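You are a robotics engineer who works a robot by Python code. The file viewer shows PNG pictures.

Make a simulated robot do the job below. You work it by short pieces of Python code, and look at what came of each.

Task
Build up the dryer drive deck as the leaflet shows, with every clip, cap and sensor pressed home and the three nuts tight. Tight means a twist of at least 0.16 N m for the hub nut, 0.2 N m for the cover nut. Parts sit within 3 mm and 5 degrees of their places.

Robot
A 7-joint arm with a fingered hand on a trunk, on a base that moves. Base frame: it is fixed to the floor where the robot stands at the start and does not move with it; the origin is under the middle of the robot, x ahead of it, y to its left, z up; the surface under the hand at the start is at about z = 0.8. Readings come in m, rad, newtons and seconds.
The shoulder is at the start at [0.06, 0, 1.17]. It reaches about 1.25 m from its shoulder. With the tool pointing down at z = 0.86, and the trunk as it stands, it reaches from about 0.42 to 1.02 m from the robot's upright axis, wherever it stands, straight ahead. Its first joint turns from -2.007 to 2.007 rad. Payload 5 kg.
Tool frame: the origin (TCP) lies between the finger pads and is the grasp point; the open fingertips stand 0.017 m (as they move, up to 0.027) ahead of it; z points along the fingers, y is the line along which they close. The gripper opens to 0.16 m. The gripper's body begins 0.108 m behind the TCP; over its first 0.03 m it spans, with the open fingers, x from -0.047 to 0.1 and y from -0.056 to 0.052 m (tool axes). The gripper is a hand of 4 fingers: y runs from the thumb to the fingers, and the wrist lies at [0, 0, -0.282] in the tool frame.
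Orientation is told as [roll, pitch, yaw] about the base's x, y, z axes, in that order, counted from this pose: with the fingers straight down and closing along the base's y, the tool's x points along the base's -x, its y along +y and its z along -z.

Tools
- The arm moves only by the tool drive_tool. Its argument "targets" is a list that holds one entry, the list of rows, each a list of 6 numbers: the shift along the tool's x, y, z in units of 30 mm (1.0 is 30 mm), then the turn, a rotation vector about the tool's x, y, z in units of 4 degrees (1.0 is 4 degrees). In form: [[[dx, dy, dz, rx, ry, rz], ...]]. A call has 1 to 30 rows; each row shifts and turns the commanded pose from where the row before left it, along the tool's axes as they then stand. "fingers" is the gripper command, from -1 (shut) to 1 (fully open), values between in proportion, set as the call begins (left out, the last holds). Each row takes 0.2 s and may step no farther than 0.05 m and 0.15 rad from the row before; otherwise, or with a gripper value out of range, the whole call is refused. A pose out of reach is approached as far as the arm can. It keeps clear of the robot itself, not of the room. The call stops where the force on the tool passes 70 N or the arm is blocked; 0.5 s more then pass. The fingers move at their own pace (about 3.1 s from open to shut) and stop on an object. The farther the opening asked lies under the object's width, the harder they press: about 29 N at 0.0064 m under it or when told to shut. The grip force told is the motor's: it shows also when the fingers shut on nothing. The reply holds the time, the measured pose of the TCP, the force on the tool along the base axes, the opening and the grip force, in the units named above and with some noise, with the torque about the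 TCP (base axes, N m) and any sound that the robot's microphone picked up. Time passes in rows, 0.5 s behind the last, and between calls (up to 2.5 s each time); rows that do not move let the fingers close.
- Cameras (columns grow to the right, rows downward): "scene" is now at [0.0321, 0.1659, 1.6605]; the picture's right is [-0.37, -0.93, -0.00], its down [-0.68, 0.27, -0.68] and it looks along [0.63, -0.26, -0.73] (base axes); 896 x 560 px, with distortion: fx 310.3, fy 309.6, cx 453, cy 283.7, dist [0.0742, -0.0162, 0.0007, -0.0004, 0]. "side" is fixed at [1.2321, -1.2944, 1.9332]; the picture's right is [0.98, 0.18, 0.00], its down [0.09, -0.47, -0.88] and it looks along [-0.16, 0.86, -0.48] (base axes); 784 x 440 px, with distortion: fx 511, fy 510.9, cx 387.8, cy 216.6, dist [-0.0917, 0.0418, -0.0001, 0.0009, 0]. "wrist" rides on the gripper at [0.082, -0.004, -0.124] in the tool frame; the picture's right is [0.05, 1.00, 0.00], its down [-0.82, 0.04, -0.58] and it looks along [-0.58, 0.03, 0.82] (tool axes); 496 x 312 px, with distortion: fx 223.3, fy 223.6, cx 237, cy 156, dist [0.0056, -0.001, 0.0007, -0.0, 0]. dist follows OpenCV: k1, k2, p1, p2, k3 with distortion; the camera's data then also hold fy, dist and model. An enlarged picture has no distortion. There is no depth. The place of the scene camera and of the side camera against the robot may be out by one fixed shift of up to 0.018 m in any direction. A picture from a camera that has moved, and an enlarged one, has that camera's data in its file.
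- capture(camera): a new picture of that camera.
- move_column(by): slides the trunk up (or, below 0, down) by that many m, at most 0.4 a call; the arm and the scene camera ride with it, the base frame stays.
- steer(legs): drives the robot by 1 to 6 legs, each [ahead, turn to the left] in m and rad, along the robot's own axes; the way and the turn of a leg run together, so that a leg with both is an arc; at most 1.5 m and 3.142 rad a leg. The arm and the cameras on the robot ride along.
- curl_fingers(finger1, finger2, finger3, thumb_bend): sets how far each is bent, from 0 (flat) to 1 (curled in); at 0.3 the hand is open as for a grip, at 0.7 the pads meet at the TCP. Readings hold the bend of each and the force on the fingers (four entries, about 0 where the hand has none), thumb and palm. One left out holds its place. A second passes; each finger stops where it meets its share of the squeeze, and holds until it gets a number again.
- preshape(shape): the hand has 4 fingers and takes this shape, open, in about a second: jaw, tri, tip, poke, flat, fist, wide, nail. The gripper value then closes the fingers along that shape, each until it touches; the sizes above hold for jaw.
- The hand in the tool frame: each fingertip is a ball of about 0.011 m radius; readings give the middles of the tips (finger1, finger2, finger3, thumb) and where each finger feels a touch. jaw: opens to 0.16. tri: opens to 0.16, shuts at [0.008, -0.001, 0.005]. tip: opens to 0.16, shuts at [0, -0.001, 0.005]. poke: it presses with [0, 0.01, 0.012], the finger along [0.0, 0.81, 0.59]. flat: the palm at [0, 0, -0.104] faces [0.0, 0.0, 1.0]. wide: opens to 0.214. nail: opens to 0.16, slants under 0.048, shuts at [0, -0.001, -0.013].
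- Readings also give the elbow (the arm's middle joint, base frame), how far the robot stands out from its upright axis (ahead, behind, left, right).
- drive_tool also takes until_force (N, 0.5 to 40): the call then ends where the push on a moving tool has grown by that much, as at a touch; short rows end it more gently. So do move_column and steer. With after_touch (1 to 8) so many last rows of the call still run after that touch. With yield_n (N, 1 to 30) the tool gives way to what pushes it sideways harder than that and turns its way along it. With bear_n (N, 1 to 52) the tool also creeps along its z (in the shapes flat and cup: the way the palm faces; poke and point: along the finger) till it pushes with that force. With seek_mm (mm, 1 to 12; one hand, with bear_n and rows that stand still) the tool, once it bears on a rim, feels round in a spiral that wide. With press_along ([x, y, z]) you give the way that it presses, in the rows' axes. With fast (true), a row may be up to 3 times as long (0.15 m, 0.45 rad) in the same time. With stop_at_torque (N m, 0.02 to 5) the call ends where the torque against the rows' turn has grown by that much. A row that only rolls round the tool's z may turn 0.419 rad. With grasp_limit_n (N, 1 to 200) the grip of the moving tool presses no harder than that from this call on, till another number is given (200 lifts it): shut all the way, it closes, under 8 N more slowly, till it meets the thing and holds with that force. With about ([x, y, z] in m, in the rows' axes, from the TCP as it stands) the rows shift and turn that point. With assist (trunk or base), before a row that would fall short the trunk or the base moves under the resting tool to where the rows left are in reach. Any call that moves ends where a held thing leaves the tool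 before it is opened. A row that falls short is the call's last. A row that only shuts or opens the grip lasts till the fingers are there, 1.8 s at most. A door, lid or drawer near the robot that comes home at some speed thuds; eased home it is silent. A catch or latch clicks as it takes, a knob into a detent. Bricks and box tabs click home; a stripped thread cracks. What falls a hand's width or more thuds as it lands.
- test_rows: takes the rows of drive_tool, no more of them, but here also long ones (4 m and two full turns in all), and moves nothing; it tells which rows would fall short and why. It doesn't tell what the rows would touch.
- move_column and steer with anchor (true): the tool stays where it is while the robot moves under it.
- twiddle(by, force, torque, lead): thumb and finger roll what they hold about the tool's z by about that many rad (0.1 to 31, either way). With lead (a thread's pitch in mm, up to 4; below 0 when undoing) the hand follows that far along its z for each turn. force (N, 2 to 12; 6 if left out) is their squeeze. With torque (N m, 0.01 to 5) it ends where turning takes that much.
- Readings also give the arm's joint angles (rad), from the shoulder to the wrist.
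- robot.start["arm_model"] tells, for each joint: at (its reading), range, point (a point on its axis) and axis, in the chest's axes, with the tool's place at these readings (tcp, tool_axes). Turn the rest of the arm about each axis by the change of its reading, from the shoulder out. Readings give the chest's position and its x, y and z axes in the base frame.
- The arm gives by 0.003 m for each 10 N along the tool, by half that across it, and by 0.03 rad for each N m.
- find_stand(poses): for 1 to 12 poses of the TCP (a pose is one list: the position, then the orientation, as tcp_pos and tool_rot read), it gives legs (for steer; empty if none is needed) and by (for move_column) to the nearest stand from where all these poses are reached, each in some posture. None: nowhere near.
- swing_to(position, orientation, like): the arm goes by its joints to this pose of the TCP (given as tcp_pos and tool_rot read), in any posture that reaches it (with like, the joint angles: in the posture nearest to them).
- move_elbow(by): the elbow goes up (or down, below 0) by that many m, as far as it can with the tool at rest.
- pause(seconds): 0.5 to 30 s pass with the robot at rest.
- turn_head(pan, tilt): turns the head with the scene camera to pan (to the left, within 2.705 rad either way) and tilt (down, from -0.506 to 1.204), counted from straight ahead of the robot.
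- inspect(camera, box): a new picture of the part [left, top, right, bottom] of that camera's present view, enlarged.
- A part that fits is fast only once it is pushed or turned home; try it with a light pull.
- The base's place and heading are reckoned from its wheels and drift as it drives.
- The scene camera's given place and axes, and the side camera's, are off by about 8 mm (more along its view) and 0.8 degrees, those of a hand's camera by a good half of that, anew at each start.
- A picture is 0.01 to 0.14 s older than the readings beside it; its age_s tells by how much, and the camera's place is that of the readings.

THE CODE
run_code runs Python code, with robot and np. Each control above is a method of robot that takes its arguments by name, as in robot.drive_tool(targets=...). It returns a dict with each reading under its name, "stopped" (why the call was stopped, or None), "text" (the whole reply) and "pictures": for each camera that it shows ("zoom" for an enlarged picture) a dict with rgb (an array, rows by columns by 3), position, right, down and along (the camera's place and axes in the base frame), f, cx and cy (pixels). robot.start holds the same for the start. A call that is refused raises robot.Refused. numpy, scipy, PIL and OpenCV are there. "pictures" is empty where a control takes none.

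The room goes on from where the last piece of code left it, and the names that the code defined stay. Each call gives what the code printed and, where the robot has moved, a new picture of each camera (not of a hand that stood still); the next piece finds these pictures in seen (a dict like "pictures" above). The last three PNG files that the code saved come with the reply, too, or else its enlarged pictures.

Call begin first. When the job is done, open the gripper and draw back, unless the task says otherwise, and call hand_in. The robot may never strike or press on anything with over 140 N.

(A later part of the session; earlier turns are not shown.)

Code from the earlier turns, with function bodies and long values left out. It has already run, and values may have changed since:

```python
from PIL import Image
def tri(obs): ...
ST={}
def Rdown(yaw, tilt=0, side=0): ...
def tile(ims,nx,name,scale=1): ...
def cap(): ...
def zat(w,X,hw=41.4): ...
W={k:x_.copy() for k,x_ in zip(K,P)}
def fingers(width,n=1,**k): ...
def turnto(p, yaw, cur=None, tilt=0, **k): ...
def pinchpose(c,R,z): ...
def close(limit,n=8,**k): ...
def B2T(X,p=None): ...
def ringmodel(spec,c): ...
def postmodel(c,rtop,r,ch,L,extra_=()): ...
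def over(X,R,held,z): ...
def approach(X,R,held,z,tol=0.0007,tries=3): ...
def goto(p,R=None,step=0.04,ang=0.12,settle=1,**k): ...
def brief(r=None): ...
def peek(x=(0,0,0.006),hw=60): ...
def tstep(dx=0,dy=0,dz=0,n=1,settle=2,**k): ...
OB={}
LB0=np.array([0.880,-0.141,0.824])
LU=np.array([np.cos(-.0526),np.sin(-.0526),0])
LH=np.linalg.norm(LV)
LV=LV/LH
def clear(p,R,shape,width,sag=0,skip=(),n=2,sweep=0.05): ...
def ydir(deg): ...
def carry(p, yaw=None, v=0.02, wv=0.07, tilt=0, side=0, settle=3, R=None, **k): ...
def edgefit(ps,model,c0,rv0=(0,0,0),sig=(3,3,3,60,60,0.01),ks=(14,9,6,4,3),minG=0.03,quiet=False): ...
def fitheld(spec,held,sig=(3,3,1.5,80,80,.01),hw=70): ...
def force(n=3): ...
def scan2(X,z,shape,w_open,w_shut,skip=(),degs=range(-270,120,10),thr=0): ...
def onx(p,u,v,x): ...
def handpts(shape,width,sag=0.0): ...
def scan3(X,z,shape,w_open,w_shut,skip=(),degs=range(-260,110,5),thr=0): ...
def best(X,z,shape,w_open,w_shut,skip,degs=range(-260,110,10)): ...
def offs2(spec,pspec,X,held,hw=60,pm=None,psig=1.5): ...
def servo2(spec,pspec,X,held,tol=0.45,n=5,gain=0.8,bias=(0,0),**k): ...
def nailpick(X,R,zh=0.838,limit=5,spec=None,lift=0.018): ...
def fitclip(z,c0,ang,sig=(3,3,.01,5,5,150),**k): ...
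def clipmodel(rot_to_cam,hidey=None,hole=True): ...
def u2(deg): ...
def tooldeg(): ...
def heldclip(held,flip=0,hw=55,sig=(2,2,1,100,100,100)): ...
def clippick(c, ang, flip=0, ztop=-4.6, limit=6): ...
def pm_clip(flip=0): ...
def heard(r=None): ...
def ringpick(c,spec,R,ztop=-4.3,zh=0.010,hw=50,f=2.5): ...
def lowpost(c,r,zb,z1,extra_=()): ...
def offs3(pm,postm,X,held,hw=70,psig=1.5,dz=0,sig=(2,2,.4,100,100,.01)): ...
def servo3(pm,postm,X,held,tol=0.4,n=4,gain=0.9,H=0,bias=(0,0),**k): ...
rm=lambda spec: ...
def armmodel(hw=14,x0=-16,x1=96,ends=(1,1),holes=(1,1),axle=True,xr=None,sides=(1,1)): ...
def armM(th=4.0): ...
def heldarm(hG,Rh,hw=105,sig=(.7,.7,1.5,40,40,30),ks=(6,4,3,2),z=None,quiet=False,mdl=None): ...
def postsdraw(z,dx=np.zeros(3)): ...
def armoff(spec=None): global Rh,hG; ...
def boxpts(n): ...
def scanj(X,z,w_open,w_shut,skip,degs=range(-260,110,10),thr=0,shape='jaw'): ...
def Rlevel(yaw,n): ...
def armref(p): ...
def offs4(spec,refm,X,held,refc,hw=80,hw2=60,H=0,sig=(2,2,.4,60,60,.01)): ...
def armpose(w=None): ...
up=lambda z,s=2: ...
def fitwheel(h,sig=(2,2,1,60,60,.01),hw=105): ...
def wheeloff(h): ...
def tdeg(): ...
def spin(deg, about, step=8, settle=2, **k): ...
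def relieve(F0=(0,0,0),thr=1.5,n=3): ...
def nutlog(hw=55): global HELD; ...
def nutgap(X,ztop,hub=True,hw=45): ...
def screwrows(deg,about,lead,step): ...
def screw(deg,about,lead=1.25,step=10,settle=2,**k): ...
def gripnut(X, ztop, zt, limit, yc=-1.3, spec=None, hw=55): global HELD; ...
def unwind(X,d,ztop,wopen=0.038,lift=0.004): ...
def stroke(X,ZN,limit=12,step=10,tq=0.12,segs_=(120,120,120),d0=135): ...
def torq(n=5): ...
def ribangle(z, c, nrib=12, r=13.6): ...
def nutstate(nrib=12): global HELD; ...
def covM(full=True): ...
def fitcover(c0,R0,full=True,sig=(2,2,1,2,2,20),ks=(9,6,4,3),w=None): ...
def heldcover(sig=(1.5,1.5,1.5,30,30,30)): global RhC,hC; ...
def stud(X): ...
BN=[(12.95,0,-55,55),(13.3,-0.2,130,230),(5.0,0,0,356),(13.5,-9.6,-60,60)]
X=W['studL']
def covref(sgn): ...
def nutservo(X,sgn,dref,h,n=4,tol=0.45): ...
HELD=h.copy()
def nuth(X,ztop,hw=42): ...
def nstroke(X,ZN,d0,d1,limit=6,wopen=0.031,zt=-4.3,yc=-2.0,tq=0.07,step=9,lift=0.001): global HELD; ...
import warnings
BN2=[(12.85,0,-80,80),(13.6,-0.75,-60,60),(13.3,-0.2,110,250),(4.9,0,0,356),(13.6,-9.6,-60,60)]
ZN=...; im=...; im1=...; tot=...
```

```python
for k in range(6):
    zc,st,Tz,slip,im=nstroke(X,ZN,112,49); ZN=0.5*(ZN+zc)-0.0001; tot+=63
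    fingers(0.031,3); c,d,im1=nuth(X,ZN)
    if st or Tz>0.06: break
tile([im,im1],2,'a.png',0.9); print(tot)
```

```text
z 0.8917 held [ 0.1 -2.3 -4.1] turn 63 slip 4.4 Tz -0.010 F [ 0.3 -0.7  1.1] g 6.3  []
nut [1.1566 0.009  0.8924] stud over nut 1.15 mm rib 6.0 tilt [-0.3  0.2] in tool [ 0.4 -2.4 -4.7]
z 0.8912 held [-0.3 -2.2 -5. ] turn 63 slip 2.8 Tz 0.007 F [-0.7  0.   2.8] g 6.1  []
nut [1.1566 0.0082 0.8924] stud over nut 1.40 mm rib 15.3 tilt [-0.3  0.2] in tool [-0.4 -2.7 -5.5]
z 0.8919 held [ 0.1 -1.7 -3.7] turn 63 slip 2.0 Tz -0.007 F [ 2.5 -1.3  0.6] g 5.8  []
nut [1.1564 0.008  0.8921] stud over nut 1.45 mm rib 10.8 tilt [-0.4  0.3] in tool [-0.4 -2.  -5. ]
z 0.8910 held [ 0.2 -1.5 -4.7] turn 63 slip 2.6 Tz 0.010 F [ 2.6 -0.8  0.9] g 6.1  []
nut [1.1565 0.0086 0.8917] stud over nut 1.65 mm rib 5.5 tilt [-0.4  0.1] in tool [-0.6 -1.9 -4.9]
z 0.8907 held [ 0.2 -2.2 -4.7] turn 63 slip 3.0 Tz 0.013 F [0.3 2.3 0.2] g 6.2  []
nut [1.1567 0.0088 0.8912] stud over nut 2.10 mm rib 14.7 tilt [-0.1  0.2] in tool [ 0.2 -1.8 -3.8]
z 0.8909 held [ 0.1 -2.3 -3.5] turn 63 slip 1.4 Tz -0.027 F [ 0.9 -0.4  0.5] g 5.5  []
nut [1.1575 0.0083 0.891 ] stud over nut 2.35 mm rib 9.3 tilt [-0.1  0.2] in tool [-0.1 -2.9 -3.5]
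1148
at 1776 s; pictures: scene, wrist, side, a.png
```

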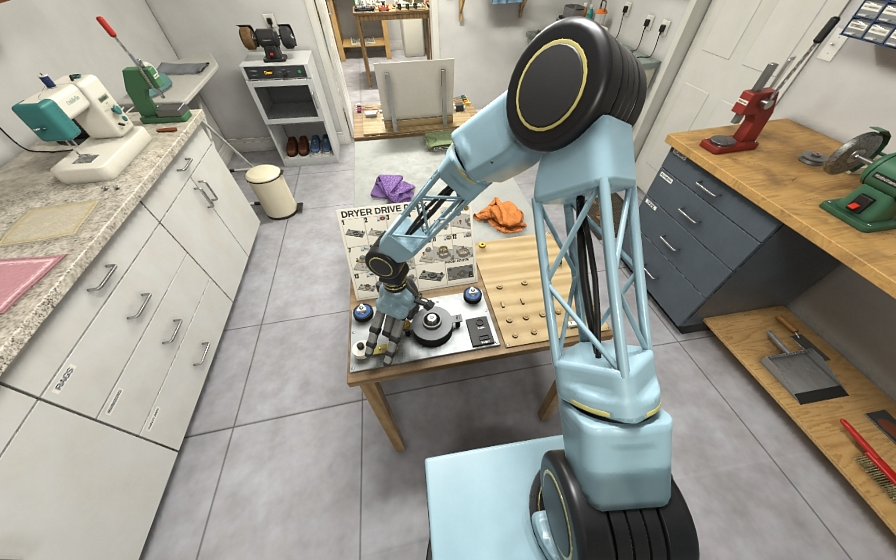

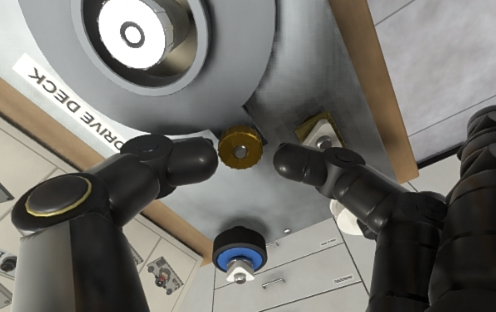

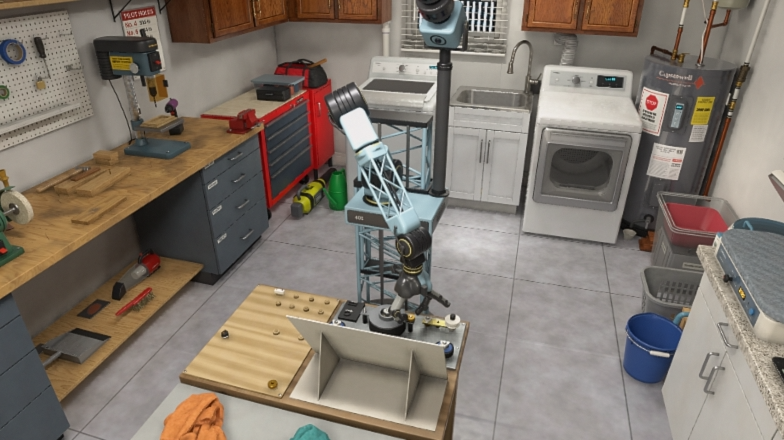

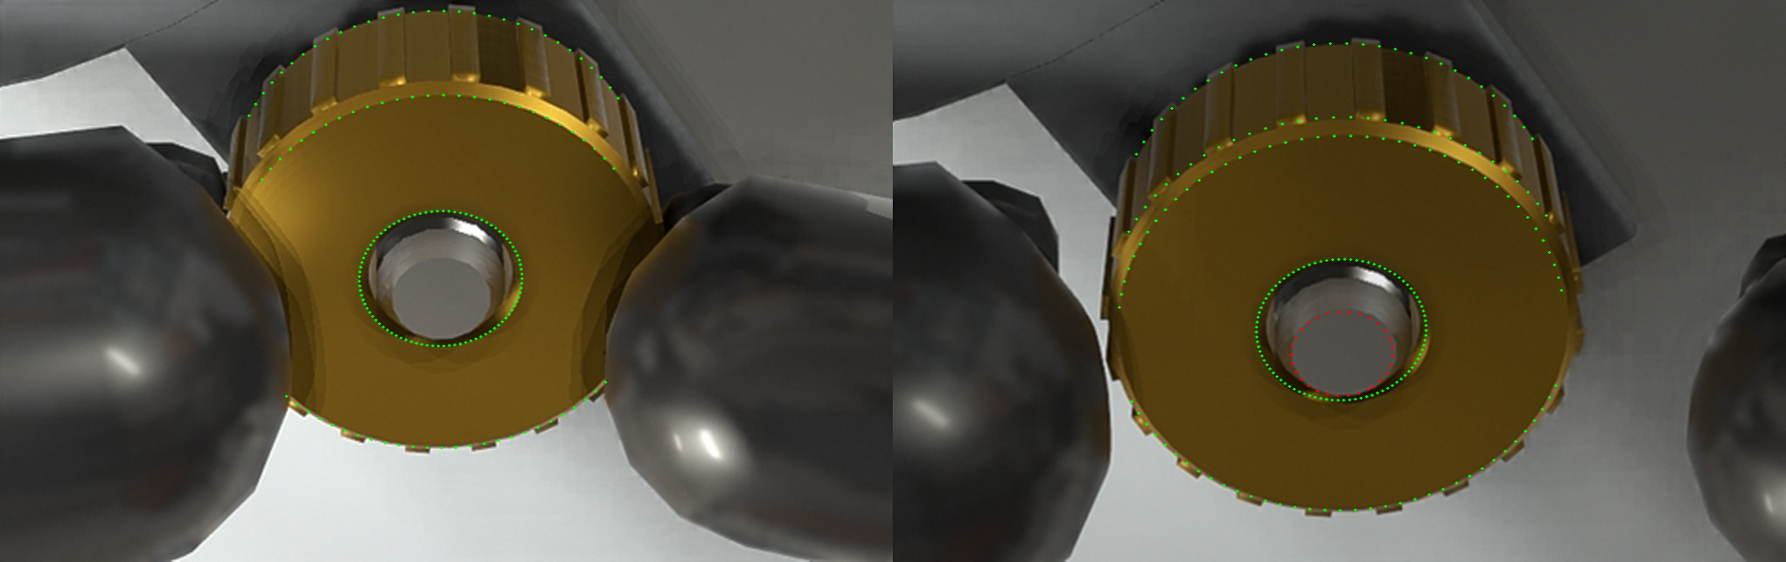

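```python
for k in range(6):
    zc,st,Tz,slip,im=nstroke(X,ZN,112,50); ZN=0.5*(ZN+zc)-0.0001; tot+=62
    fingers(0.031,3); c,d,im1=nuth(X,ZN)
    if st or Tz>0.05: break
s1=robot.inspect(camera='side',box=[395,305,435,328])['pictures']['zoom']['rgb']
tile([im1,s1],2,'a.png',0.9); print(tot)
```

```text
z 0.8907 held [-0.2 -2.  -3.9] turn 62 slip 3.0 Tz 0.007 F [ 0.8 -0.2  0.3] g 5.9  []
nut [1.1571 0.0079 0.8905] stud over nut 2.55 mm rib 6.0 tilt [-0.   0.2] in tool [-0.8 -2.5 -3.9]
z 0.8903 held [ 0.3 -2.5 -3.9] turn 62 slip 1.6 Tz -0.003 F [-0.7  0.5  0.4] g 5.6  []
nut [1.1572 0.0091 0.8899] stud over nut 2.80 mm rib 15.9 tilt [0.1 0.2] in tool [ 0.5 -2.9 -4.2]
z 0.8898 held [-0.2 -2.1 -3.8] turn 62 slip 1.3 Tz 0.030 F [-1.6  2.7  0.6] g 5.9  []
nut [1.157  0.0087 0.8895] stud over nut 2.95 mm rib 10.9 tilt [-0.   0.1] in tool [ 0.9 -2.1 -3.9]
z 0.8896 held [-0.6 -2.5 -4.2] turn 62 slip 1.4 Tz -0.010 F [ 0.8 -0.7  0.7] g 6.0  []
nut [1.157  0.0082 0.89  ] stud over nut 3.20 mm rib 6.1 tilt [-0.1  0.2] in tool [-0.6 -3.2 -4.1]
z 0.8894 held [ 0.2 -1.7 -3.9] turn 62 slip 1.7 Tz 0.003 F [-0.7 -0.7  0.5] g 5.6  []
nut [1.1564 0.009  0.8887] stud over nut 3.35 mm rib 16.4 tilt [0.  0.1] in tool [ 0.1 -2.4 -4. ]
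z 0.8892 held [-0.1 -2.6 -4.2] turn 62 slip 1.3 Tz 0.040 F [0.  0.2 0.8] g 6.5  []
nut [1.1574 0.0089 0.8893] stud over nut 3.60 mm rib 10.8 tilt [-0.1  0.2] in tool [-0.3 -3.  -4.2]
1520
at 1847 s; pictures: scene, wrist, side, a.png
```

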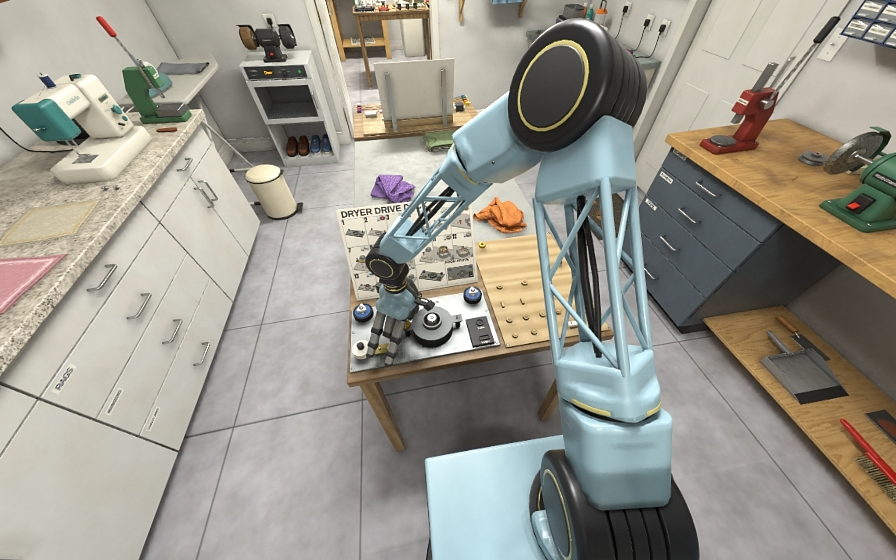

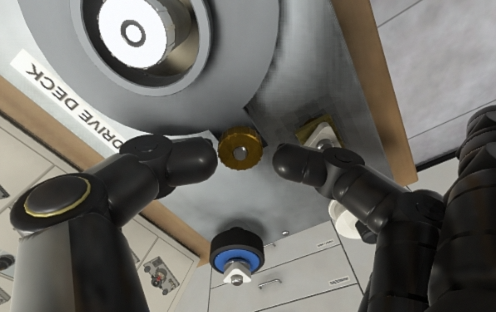

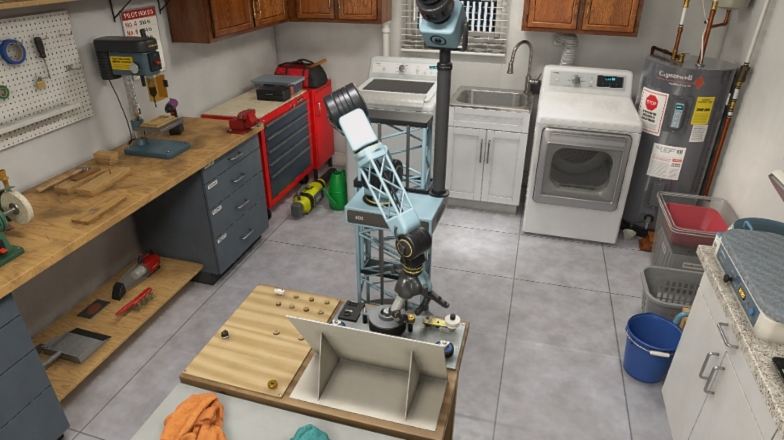

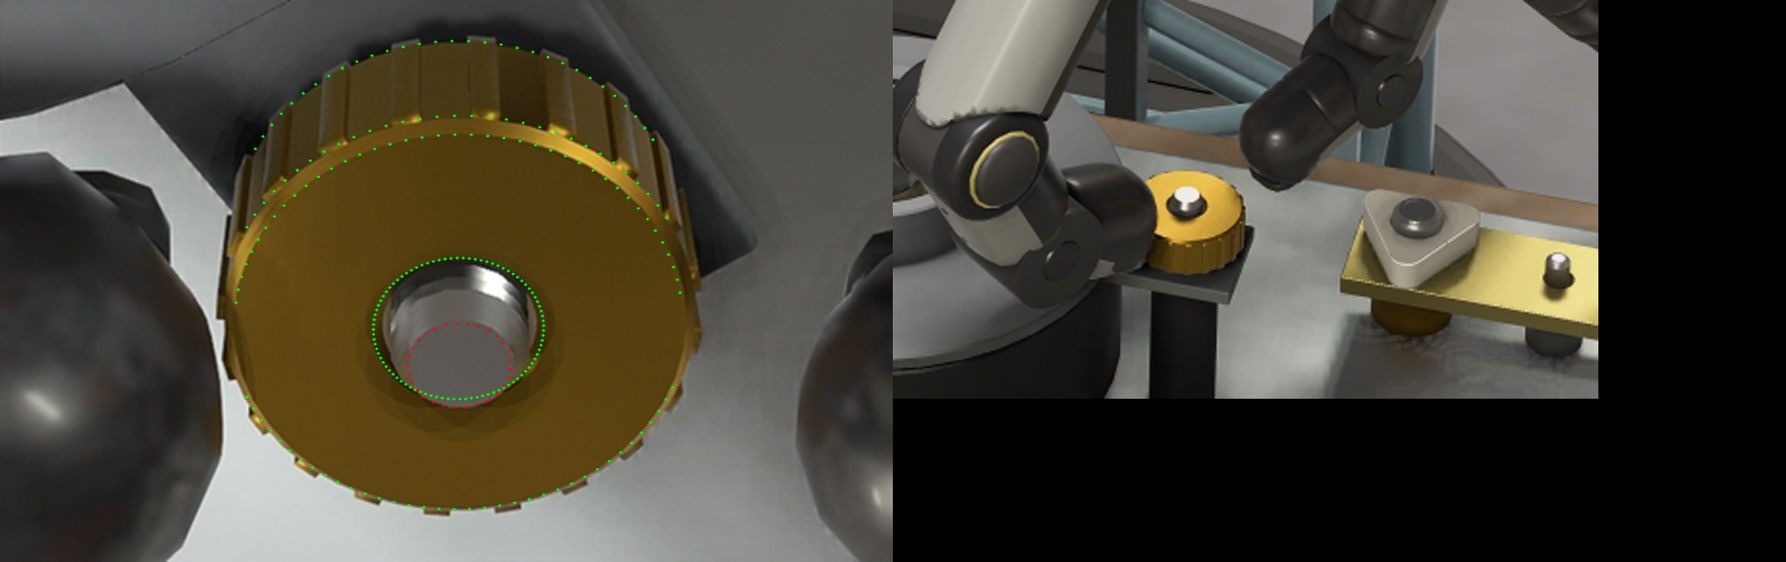

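```python
for k in range(4):
    zc,st,Tz,slip,im=nstroke(X,ZN,112,50,step=6); ZN=0.5*(ZN+zc)-0.0001; tot+=62
    fingers(0.031,3); c,d,im1=nuth(X,ZN)
    if st or Tz>0.05: break
tile([im,im1],2,'a.png',0.9); print(tot)
```

```text
z 0.8892 held [-0.3 -1.9 -4.3] turn 62 slip -6.5 Tz 0.047 F [ 0.6 -0.8  3.6] g 6.2  []
nut [1.1567 0.0086 0.8891] stud over nut 3.65 mm rib 15.8 tilt [-0.1  0.2] in tool [-0.8 -2.4 -5.2]
z 0.8888 held [ 0.3 -1.8 -3.7] turn 62 slip 2.7 Tz -0.017 F [-0.7 -1.3  0.5] g 6.1  []
nut [1.1564 0.0078 0.8889] stud over nut 3.65 mm rib 12.2 tilt [-0.2  0.2] in tool [-0.7 -2.6 -4. ]
z 0.8885 held [ 0.3 -2.6 -3.5] turn 62 slip 1.7 Tz 0.020 F [-0.7 -0.3  0.4] g 5.8  []
nut [1.1566 0.0083 0.8885] stud over nut 3.65 mm rib 7.9 tilt [-0.1  0.2] in tool [ 0.4 -3.3 -4.5]
z 0.8893 held [ 0.1 -2.1 -4.2] turn 62 slip 8.3 Tz 0.037 F [ 0.9 -0.4  3. ] g 6.1  []
nut [1.1566 0.0083 0.8894] stud over nut 3.65 mm rib 7.5 tilt [-0.1  0.1] in tool [ 0.2 -2.6 -3.7]
1768
at 1900 s; pictures: scene, wrist, side, a.png
```

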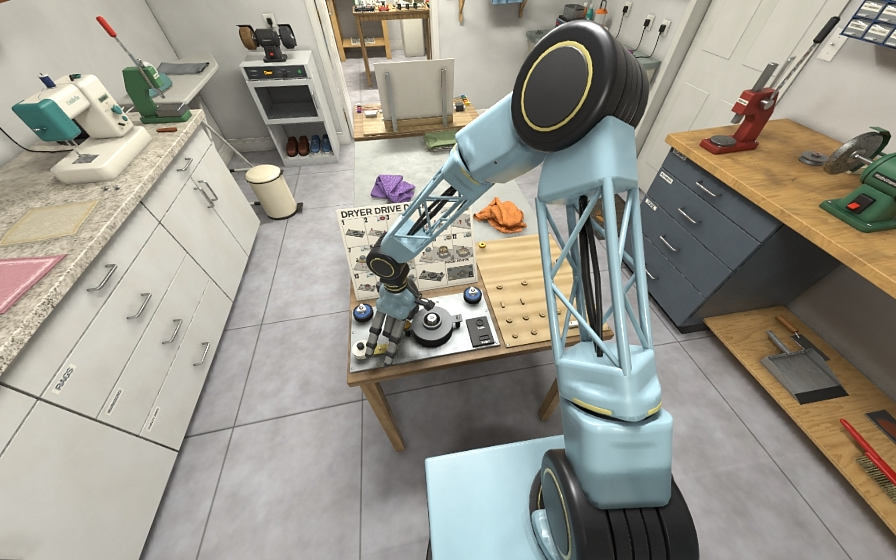

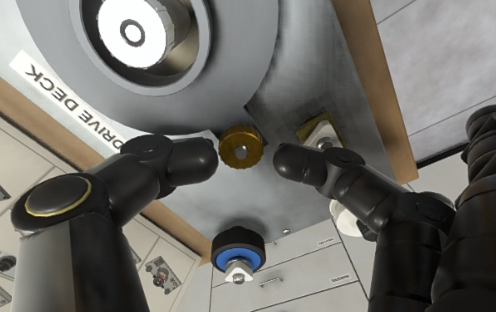

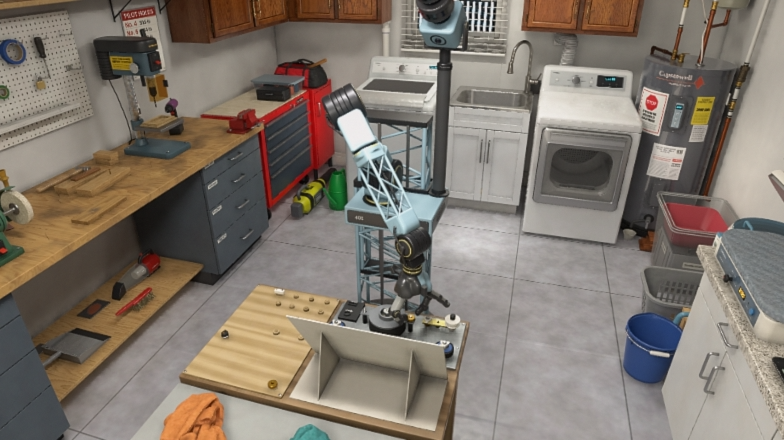

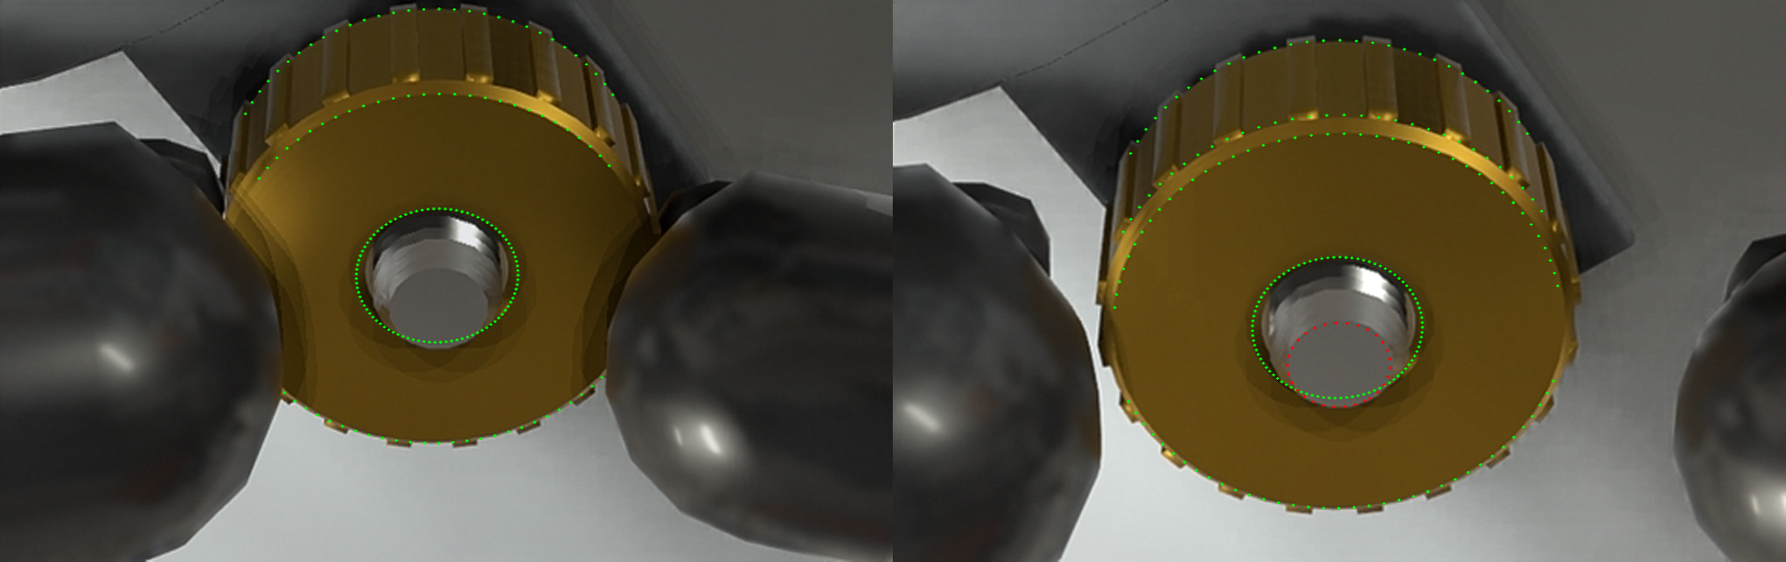

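```python
OB['nutL']=('c',W['studL'][:2],0.014,0.894)
fingers(0.036,2); goto(ST['p']+[0,0,0.05],step=0.008,settle=0)
R=Rdown(ydir(105))
carry([0.82,0.0,0.96],ydir(105),v=0.035,settle=0); fingers(0.048,1,grasp_limit_n=6)
carry([0.795,-0.20,0.96],v=0.03,settle=0)
for p in ([0.795,-0.20,0.96],[0.805,-0.26,0.94],pinchpose(W['nut2'],R,0.92),pinchpose(W['nut2'],R,0.885),pinchpose(W['nut2'],R,0.838)): print(clear(p,R,'nail',0.048,0,('nut2',),2))
print(LB0,LU,LV,LH)
```

```text
[(42.0, 'leaf', 1), (122.0, 'pedR2', 3)]
[(33.7, 'leaf', 1), (104.2, 'pedR1', 2)]
[(22.6, 'leaf', 2), (101.4, 'leafbase', 1)]
[(21.3, 'leaf', 2), (70.1, 'leafbase', 1)]
[(22.4, 'leaf', 2), (35.5, 'leafbase', 1)]
[ 0.88  -0.141  0.824] [ 0.9986 -0.0526  0.    ] [-0.0306 -0.5826  0.8122] 0.291802946119466
at 1911 s; pictures: scene, wrist, side
```

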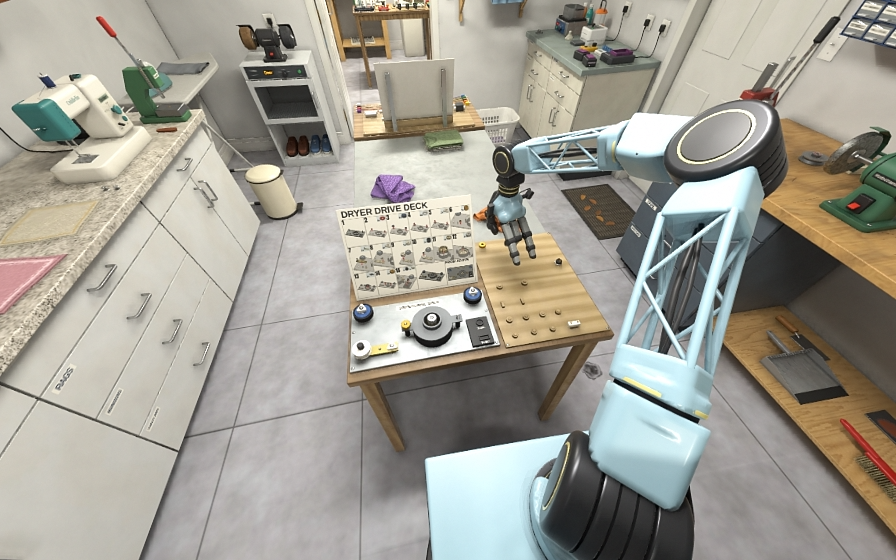

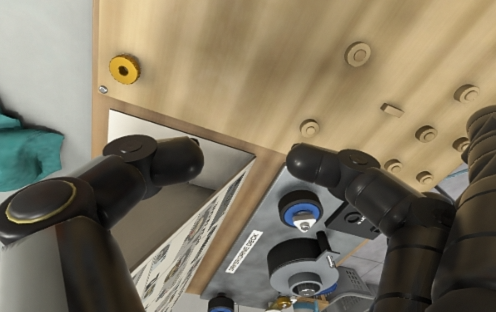

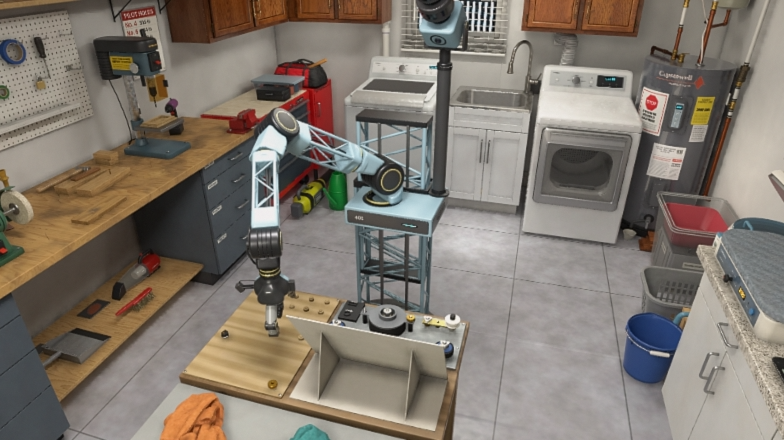

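```python
za=robot.inspect(camera='side',box=[215,250,335,350])['pictures']['zoom']
zb=robot.inspect(camera='scene',box=[440,160,570,275])['pictures']['zoom']
print(za['rgb'].shape,zb['rgb'].shape, ST['p'])
Image.fromarray(za['rgb']).save('a.png'); Image.fromarray(zb['rgb']).save('b.png')
```

```text
(443, 784, 3) (563, 896, 3) [ 0.7949 -0.2004  0.9583]
at 1911 s; pictures: a.png, b.png
```

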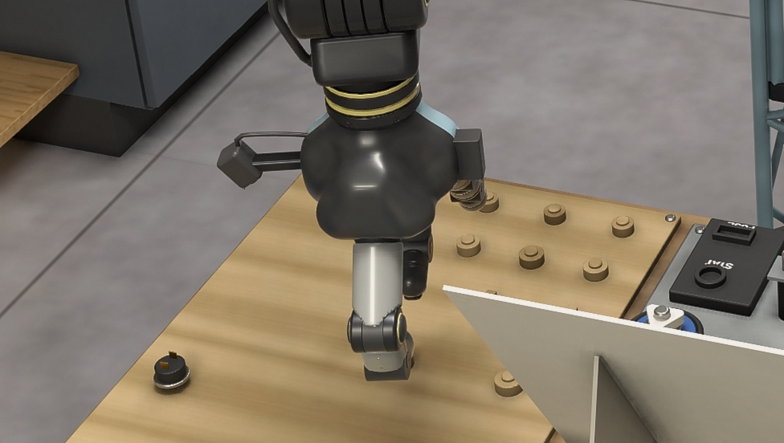

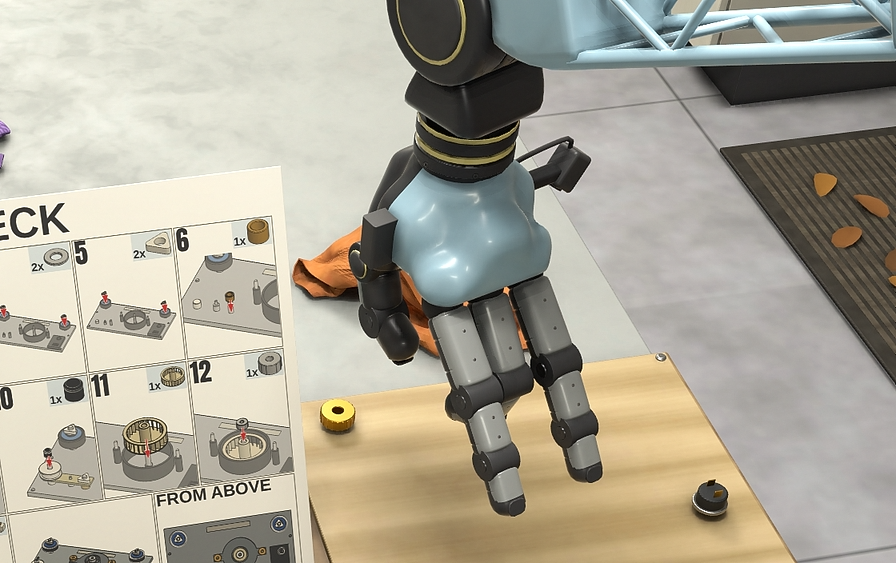

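```python
def pz(p):
    p=dict(p); 
    for k in ('position','right','down','along'): p[k]=np.array(p[k],float)
    return p
za=pz(za); zb=pz(zb)
T=lambda X: np.round(ST['R'].T@(X-ST['p'])*1e3)
print('top outer +y',T(tri([(za,481,128),(zb,373,227)])))
print('top outer -y',T(tri([(za,484,142),(zb,363,215)])))
print('cam',T(tri([(za,240,163),(zb,569,167)])))
print('leaf corner',tri([(za,443,287),(zb,281,167)]), LB0+LV*LH)
print('nut2',tri([(pz(robot.inspect(camera='side',box=[252,373,292,396])['pictures']['zoom']),392,205),(zb,338,410)]),W['nut2'])
```

```text
top outer +y [  -4.  -18. -135.]
top outer -y [  -5.  -31. -135.]
cam [ 152.  -27. -125.]
leaf corner [ 0.8224 -0.3371  1.0654] [ 0.8711 -0.311   1.061 ]
nut2 [ 0.7591 -0.3506  0.8207] [ 0.8159 -0.3173  0.8431]
at 1911 s; pictures: 2595_zoom.png
```

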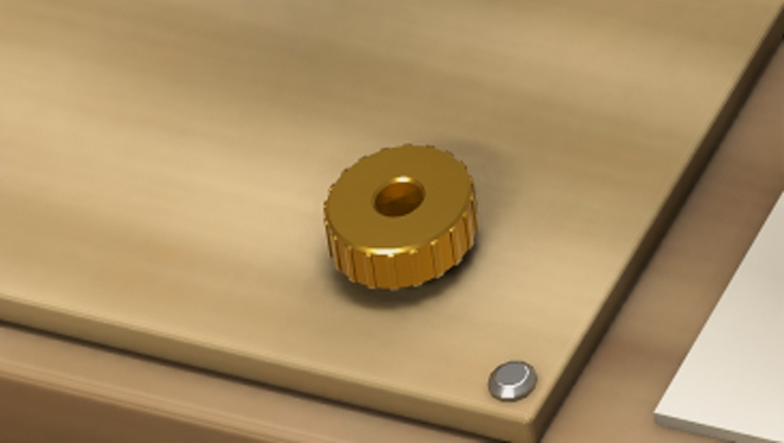

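```python
R=Rdown(ydir(100)); c0=W['nut2']
carry([0.775,-0.25,0.94],ydir(100),v=0.025,settle=0)
carry([c0[0]-0.038,c0[1]-0.003,0.90],v=0.02,settle=0)
goto([c0[0]-0.036,c0[1]-0.002,0.860],step=0.005,settle=3,until_force=4); brief()
z=zat(cap(),c0-[0,0,0.006],41)
c,Rp,ims=edgefit(z,ringmodel(BN2,c0),c0,sig=(2,2,.5,2,2,.01))
za=robot.inspect(camera='side',box=[215,300,335,400])['pictures']['zoom']
tile([ims[0],za],2,'a.png',0.9)
```

```text
t 1916.2 p [ 0.78   -0.32    0.8592] rot [-0.003  0.006  0.177] F [-0.3  0.1  0.6] T [ 0.   -0.02 -0.01] w 0.0489 g 0.1 stop 
fit c [ 0.816  -0.3182  0.843 ] d [ 0.07 -0.86 -0.02] rot deg [ 0.   -0.01 -0.  ] inl 0.68
at 1916 s; pictures: scene, wrist, side, a.png
```

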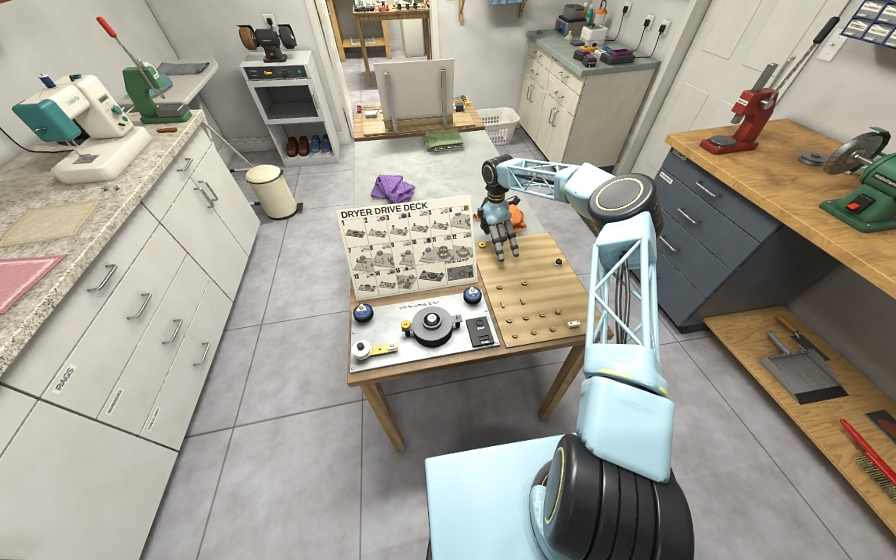

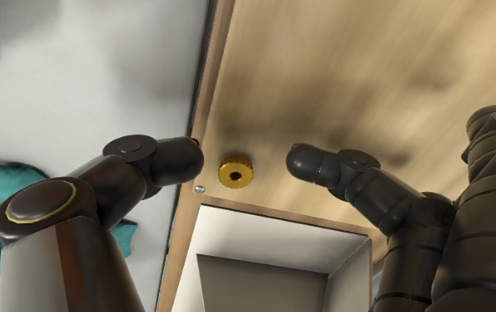

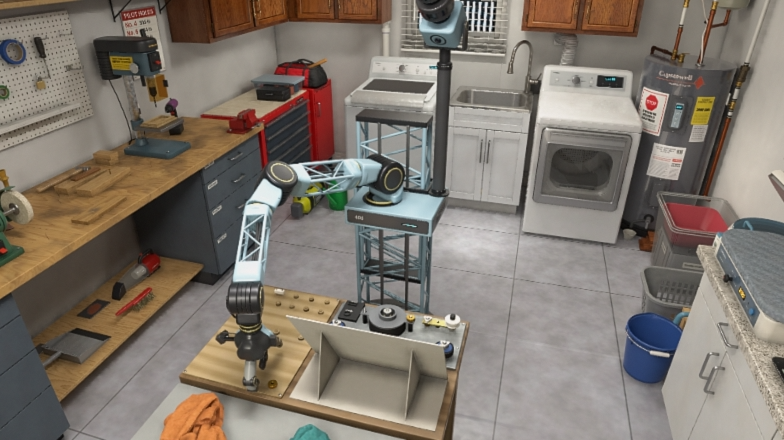

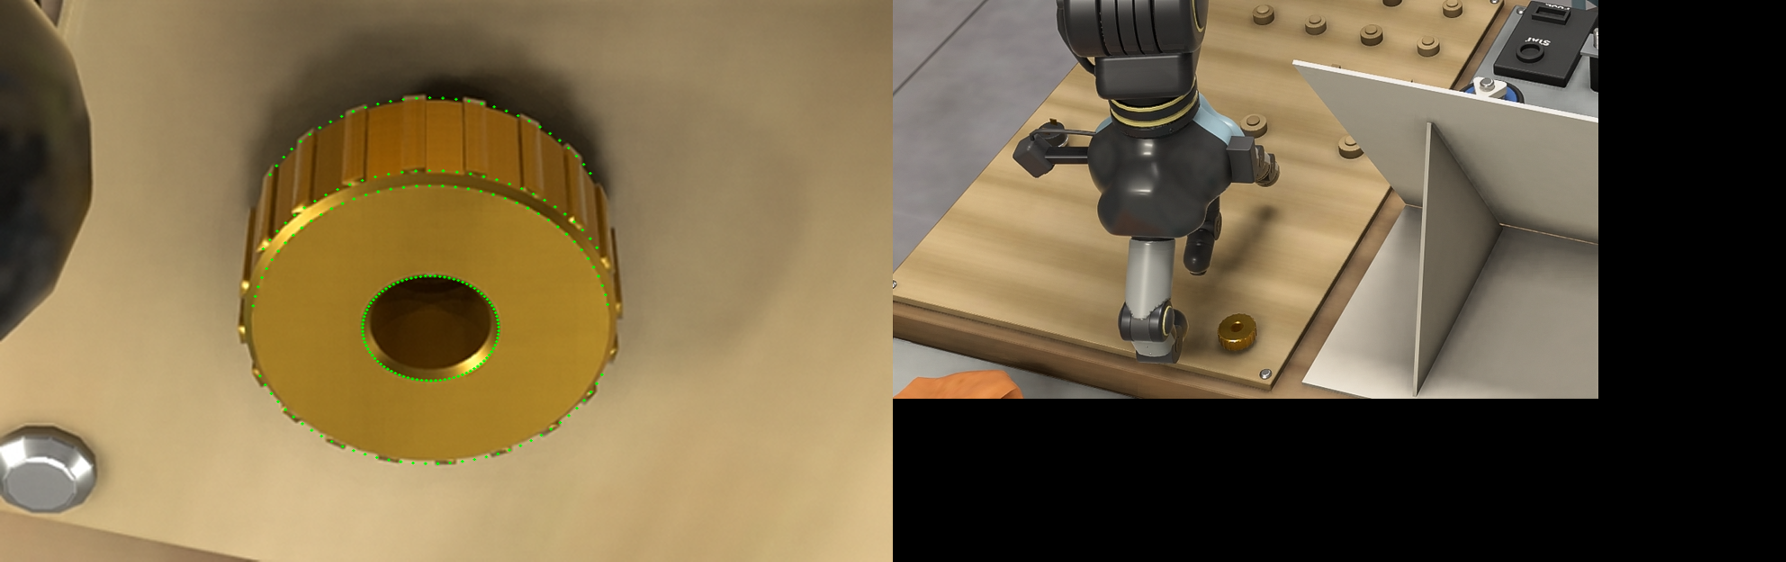

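```python
goto(pinchpose(c,R,0.853),step=0.003,settle=2,until_force=2.5); brief()
za=robot.inspect(camera='side',box=[215,300,335,400])['pictures']['zoom']
assert not ST['r']['stopped']
h,im=ringpick(c,BN,R,ztop=-4.8)
close(4,8); brief()
goto(ST['p']+[0,0,0.012],step=0.003,settle=1); close(6,3); 
h,n,im2=fitheld(BN2,h+[0,-0.001,0.0005],sig=(2,2,1,60,60,.01),hw=50); brief()
tile([im2,za],2,'a.png',0.9)
```

```text
t 1919.4 p [ 0.8155 -0.3185  0.8544] rot [-0.003  0.006  0.177] F [ 0.5 -0.1  0.1] T [-0.02 -0.01  0.  ] w 0.0489 g 0.0 stop 
t 1922.6 p [ 0.8162 -0.3162  0.84  ] rot [-0.003  0.006  0.177] F [ 0.4 -0.4 -0.7] T [0.01 0.   0.01] w 0.0489 g 0.1 stop 
[]
err [0.4 1. ]
fit c [ 0.8166 -0.3179  0.8426] d [ 0.84  0.23 -0.64] rot deg [-0.01  0.02 -0.  ] inl 0.82
held [-0.22 -1.81 -2.3 ] normal [ 0.0054 -0.0024 -1.    ]
   z by reading -2.9
fit c [ 0.8161 -0.3177  0.8425] d [0.18 0.16 0.66] rot deg [-0.01  0.02  0.  ] inl 0.82
held [-0.41 -1.69 -4.36] normal [ 0.0057 -0.0024 -1.    ]
   z by reading -4.7
t 1927.2 p [ 0.8152 -0.3162  0.8387] rot [-0.003  0.006  0.177] F [-0.1  0.3  0.1] T [-0.01  0.01  0.03] w 0.0167 g 3.8 stop 
fit c [ 0.8162 -0.3198  0.8537] d [-0.31 -0.13  0.15] rot deg [ 0.47 -1.92 -0.  ] inl 0.75
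held [-0.09 -2.77 -4.01] normal [ 0.0402 -0.0047 -0.9992]
t 1929.3 p [ 0.8155 -0.3177  0.8496] rot [-0.003  0.006  0.177] F [ 0.9  0.1 -0.5] T [ 0.    0.01 -0.02] w 0.0156 g 5.9 stop
at 1929 s; pictures: scene, wrist, side, a.png
```

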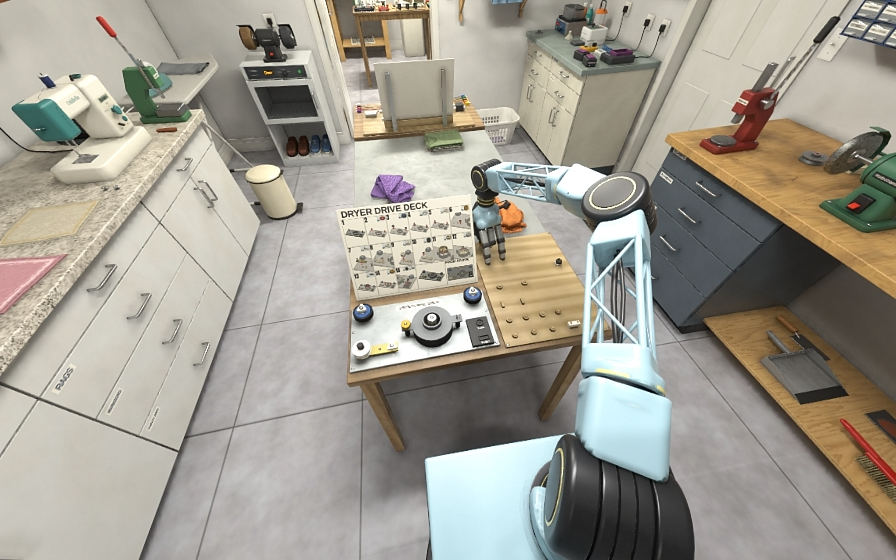

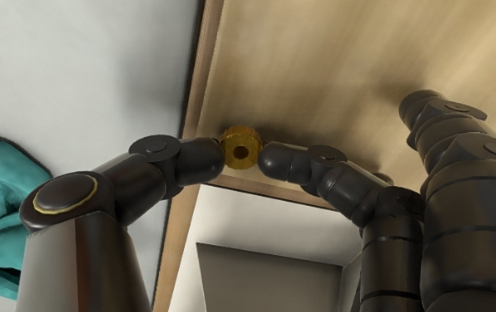

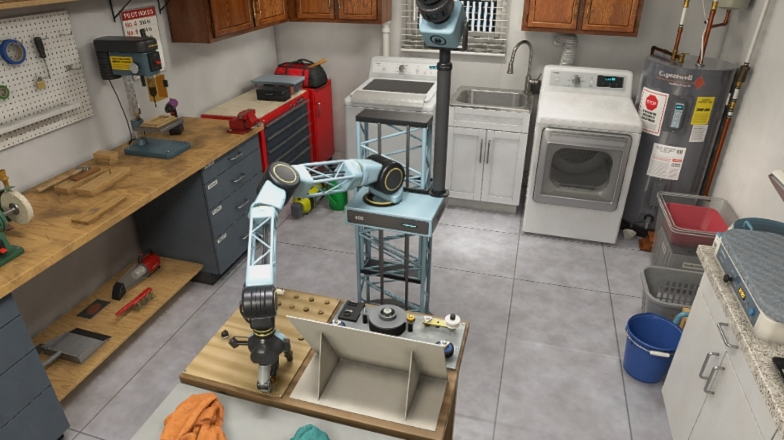

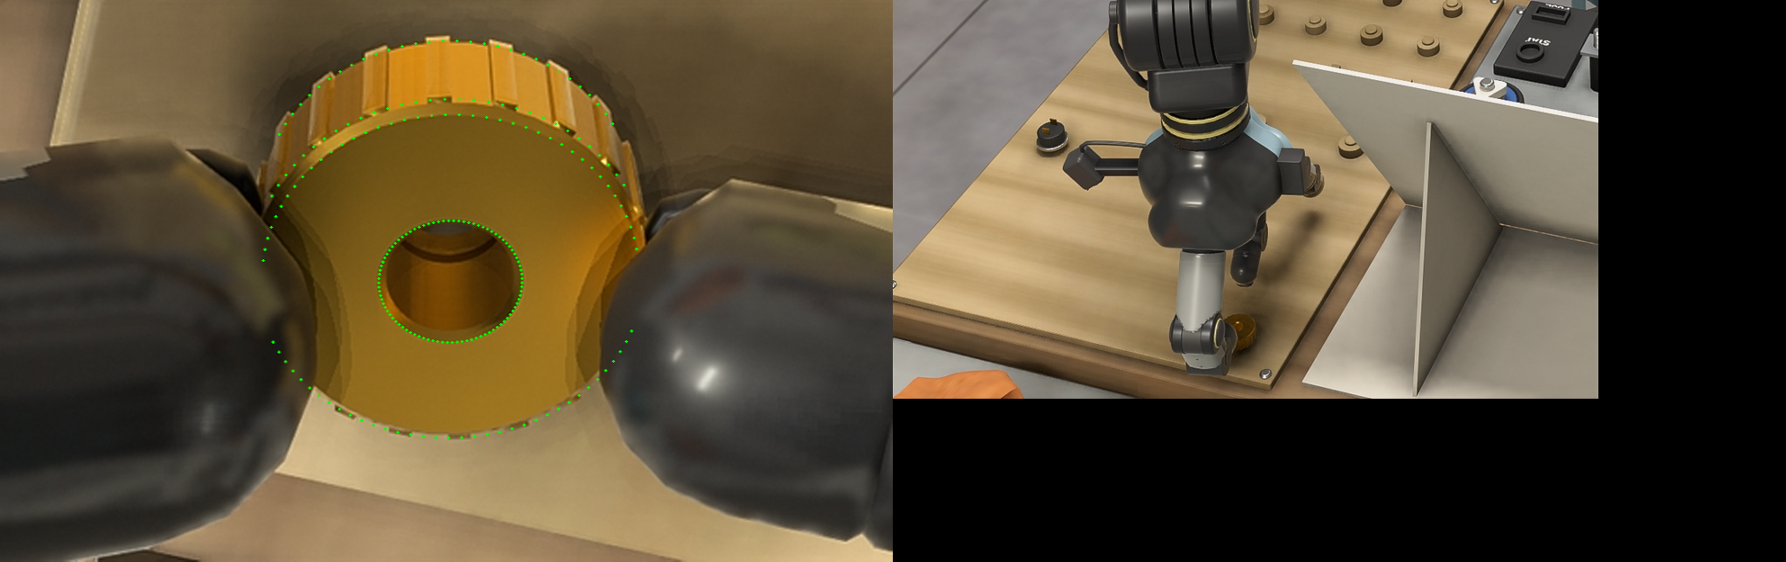

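```python
OB.pop('nut2',None)
carry([0.772,-0.32,0.858],v=0.008,settle=0)
carry([0.765,-0.26,0.93],v=0.015,settle=0)
carry([0.78,0.0,0.94],v=0.02,settle=0)
X=W['studR']
carry(over(X,R,h,0.935),v=0.025); 
h,n,im2=fitheld(BN,h,sig=(2,2,1,60,60,.01),hw=50)
approach(X,R,h,0.927)
w=cap(); z=zat(w,X-[0,0,0.008],35)
cs,_,i1=edgefit(z,postmodel(X,2.9,4,1.2,12),X,sig=(1.5,1.5,.01,.01,.01,.01),ks=(8,6,4,3))
tile([im2,i1[0]],2,'a.png',0.9)
```

```text
fit c [1.0009 0.0186 0.9383] d [ 0.13 -0.11 -0.37] rot deg [ 0.4  -1.53  0.  ] inl 0.72
held [-0.19 -2.9  -3.64] normal [ 0.0244  0.0004 -0.9997]
approach err mm [-0.4 -0.5 -0.3]
fit c [1.0004 0.0171 0.8937] d [-0.62  0.16 -0.  ] rot deg [ 0.  0. -0.] inl 0.79
at 1945 s; pictures: scene, wrist, side, a.png
```

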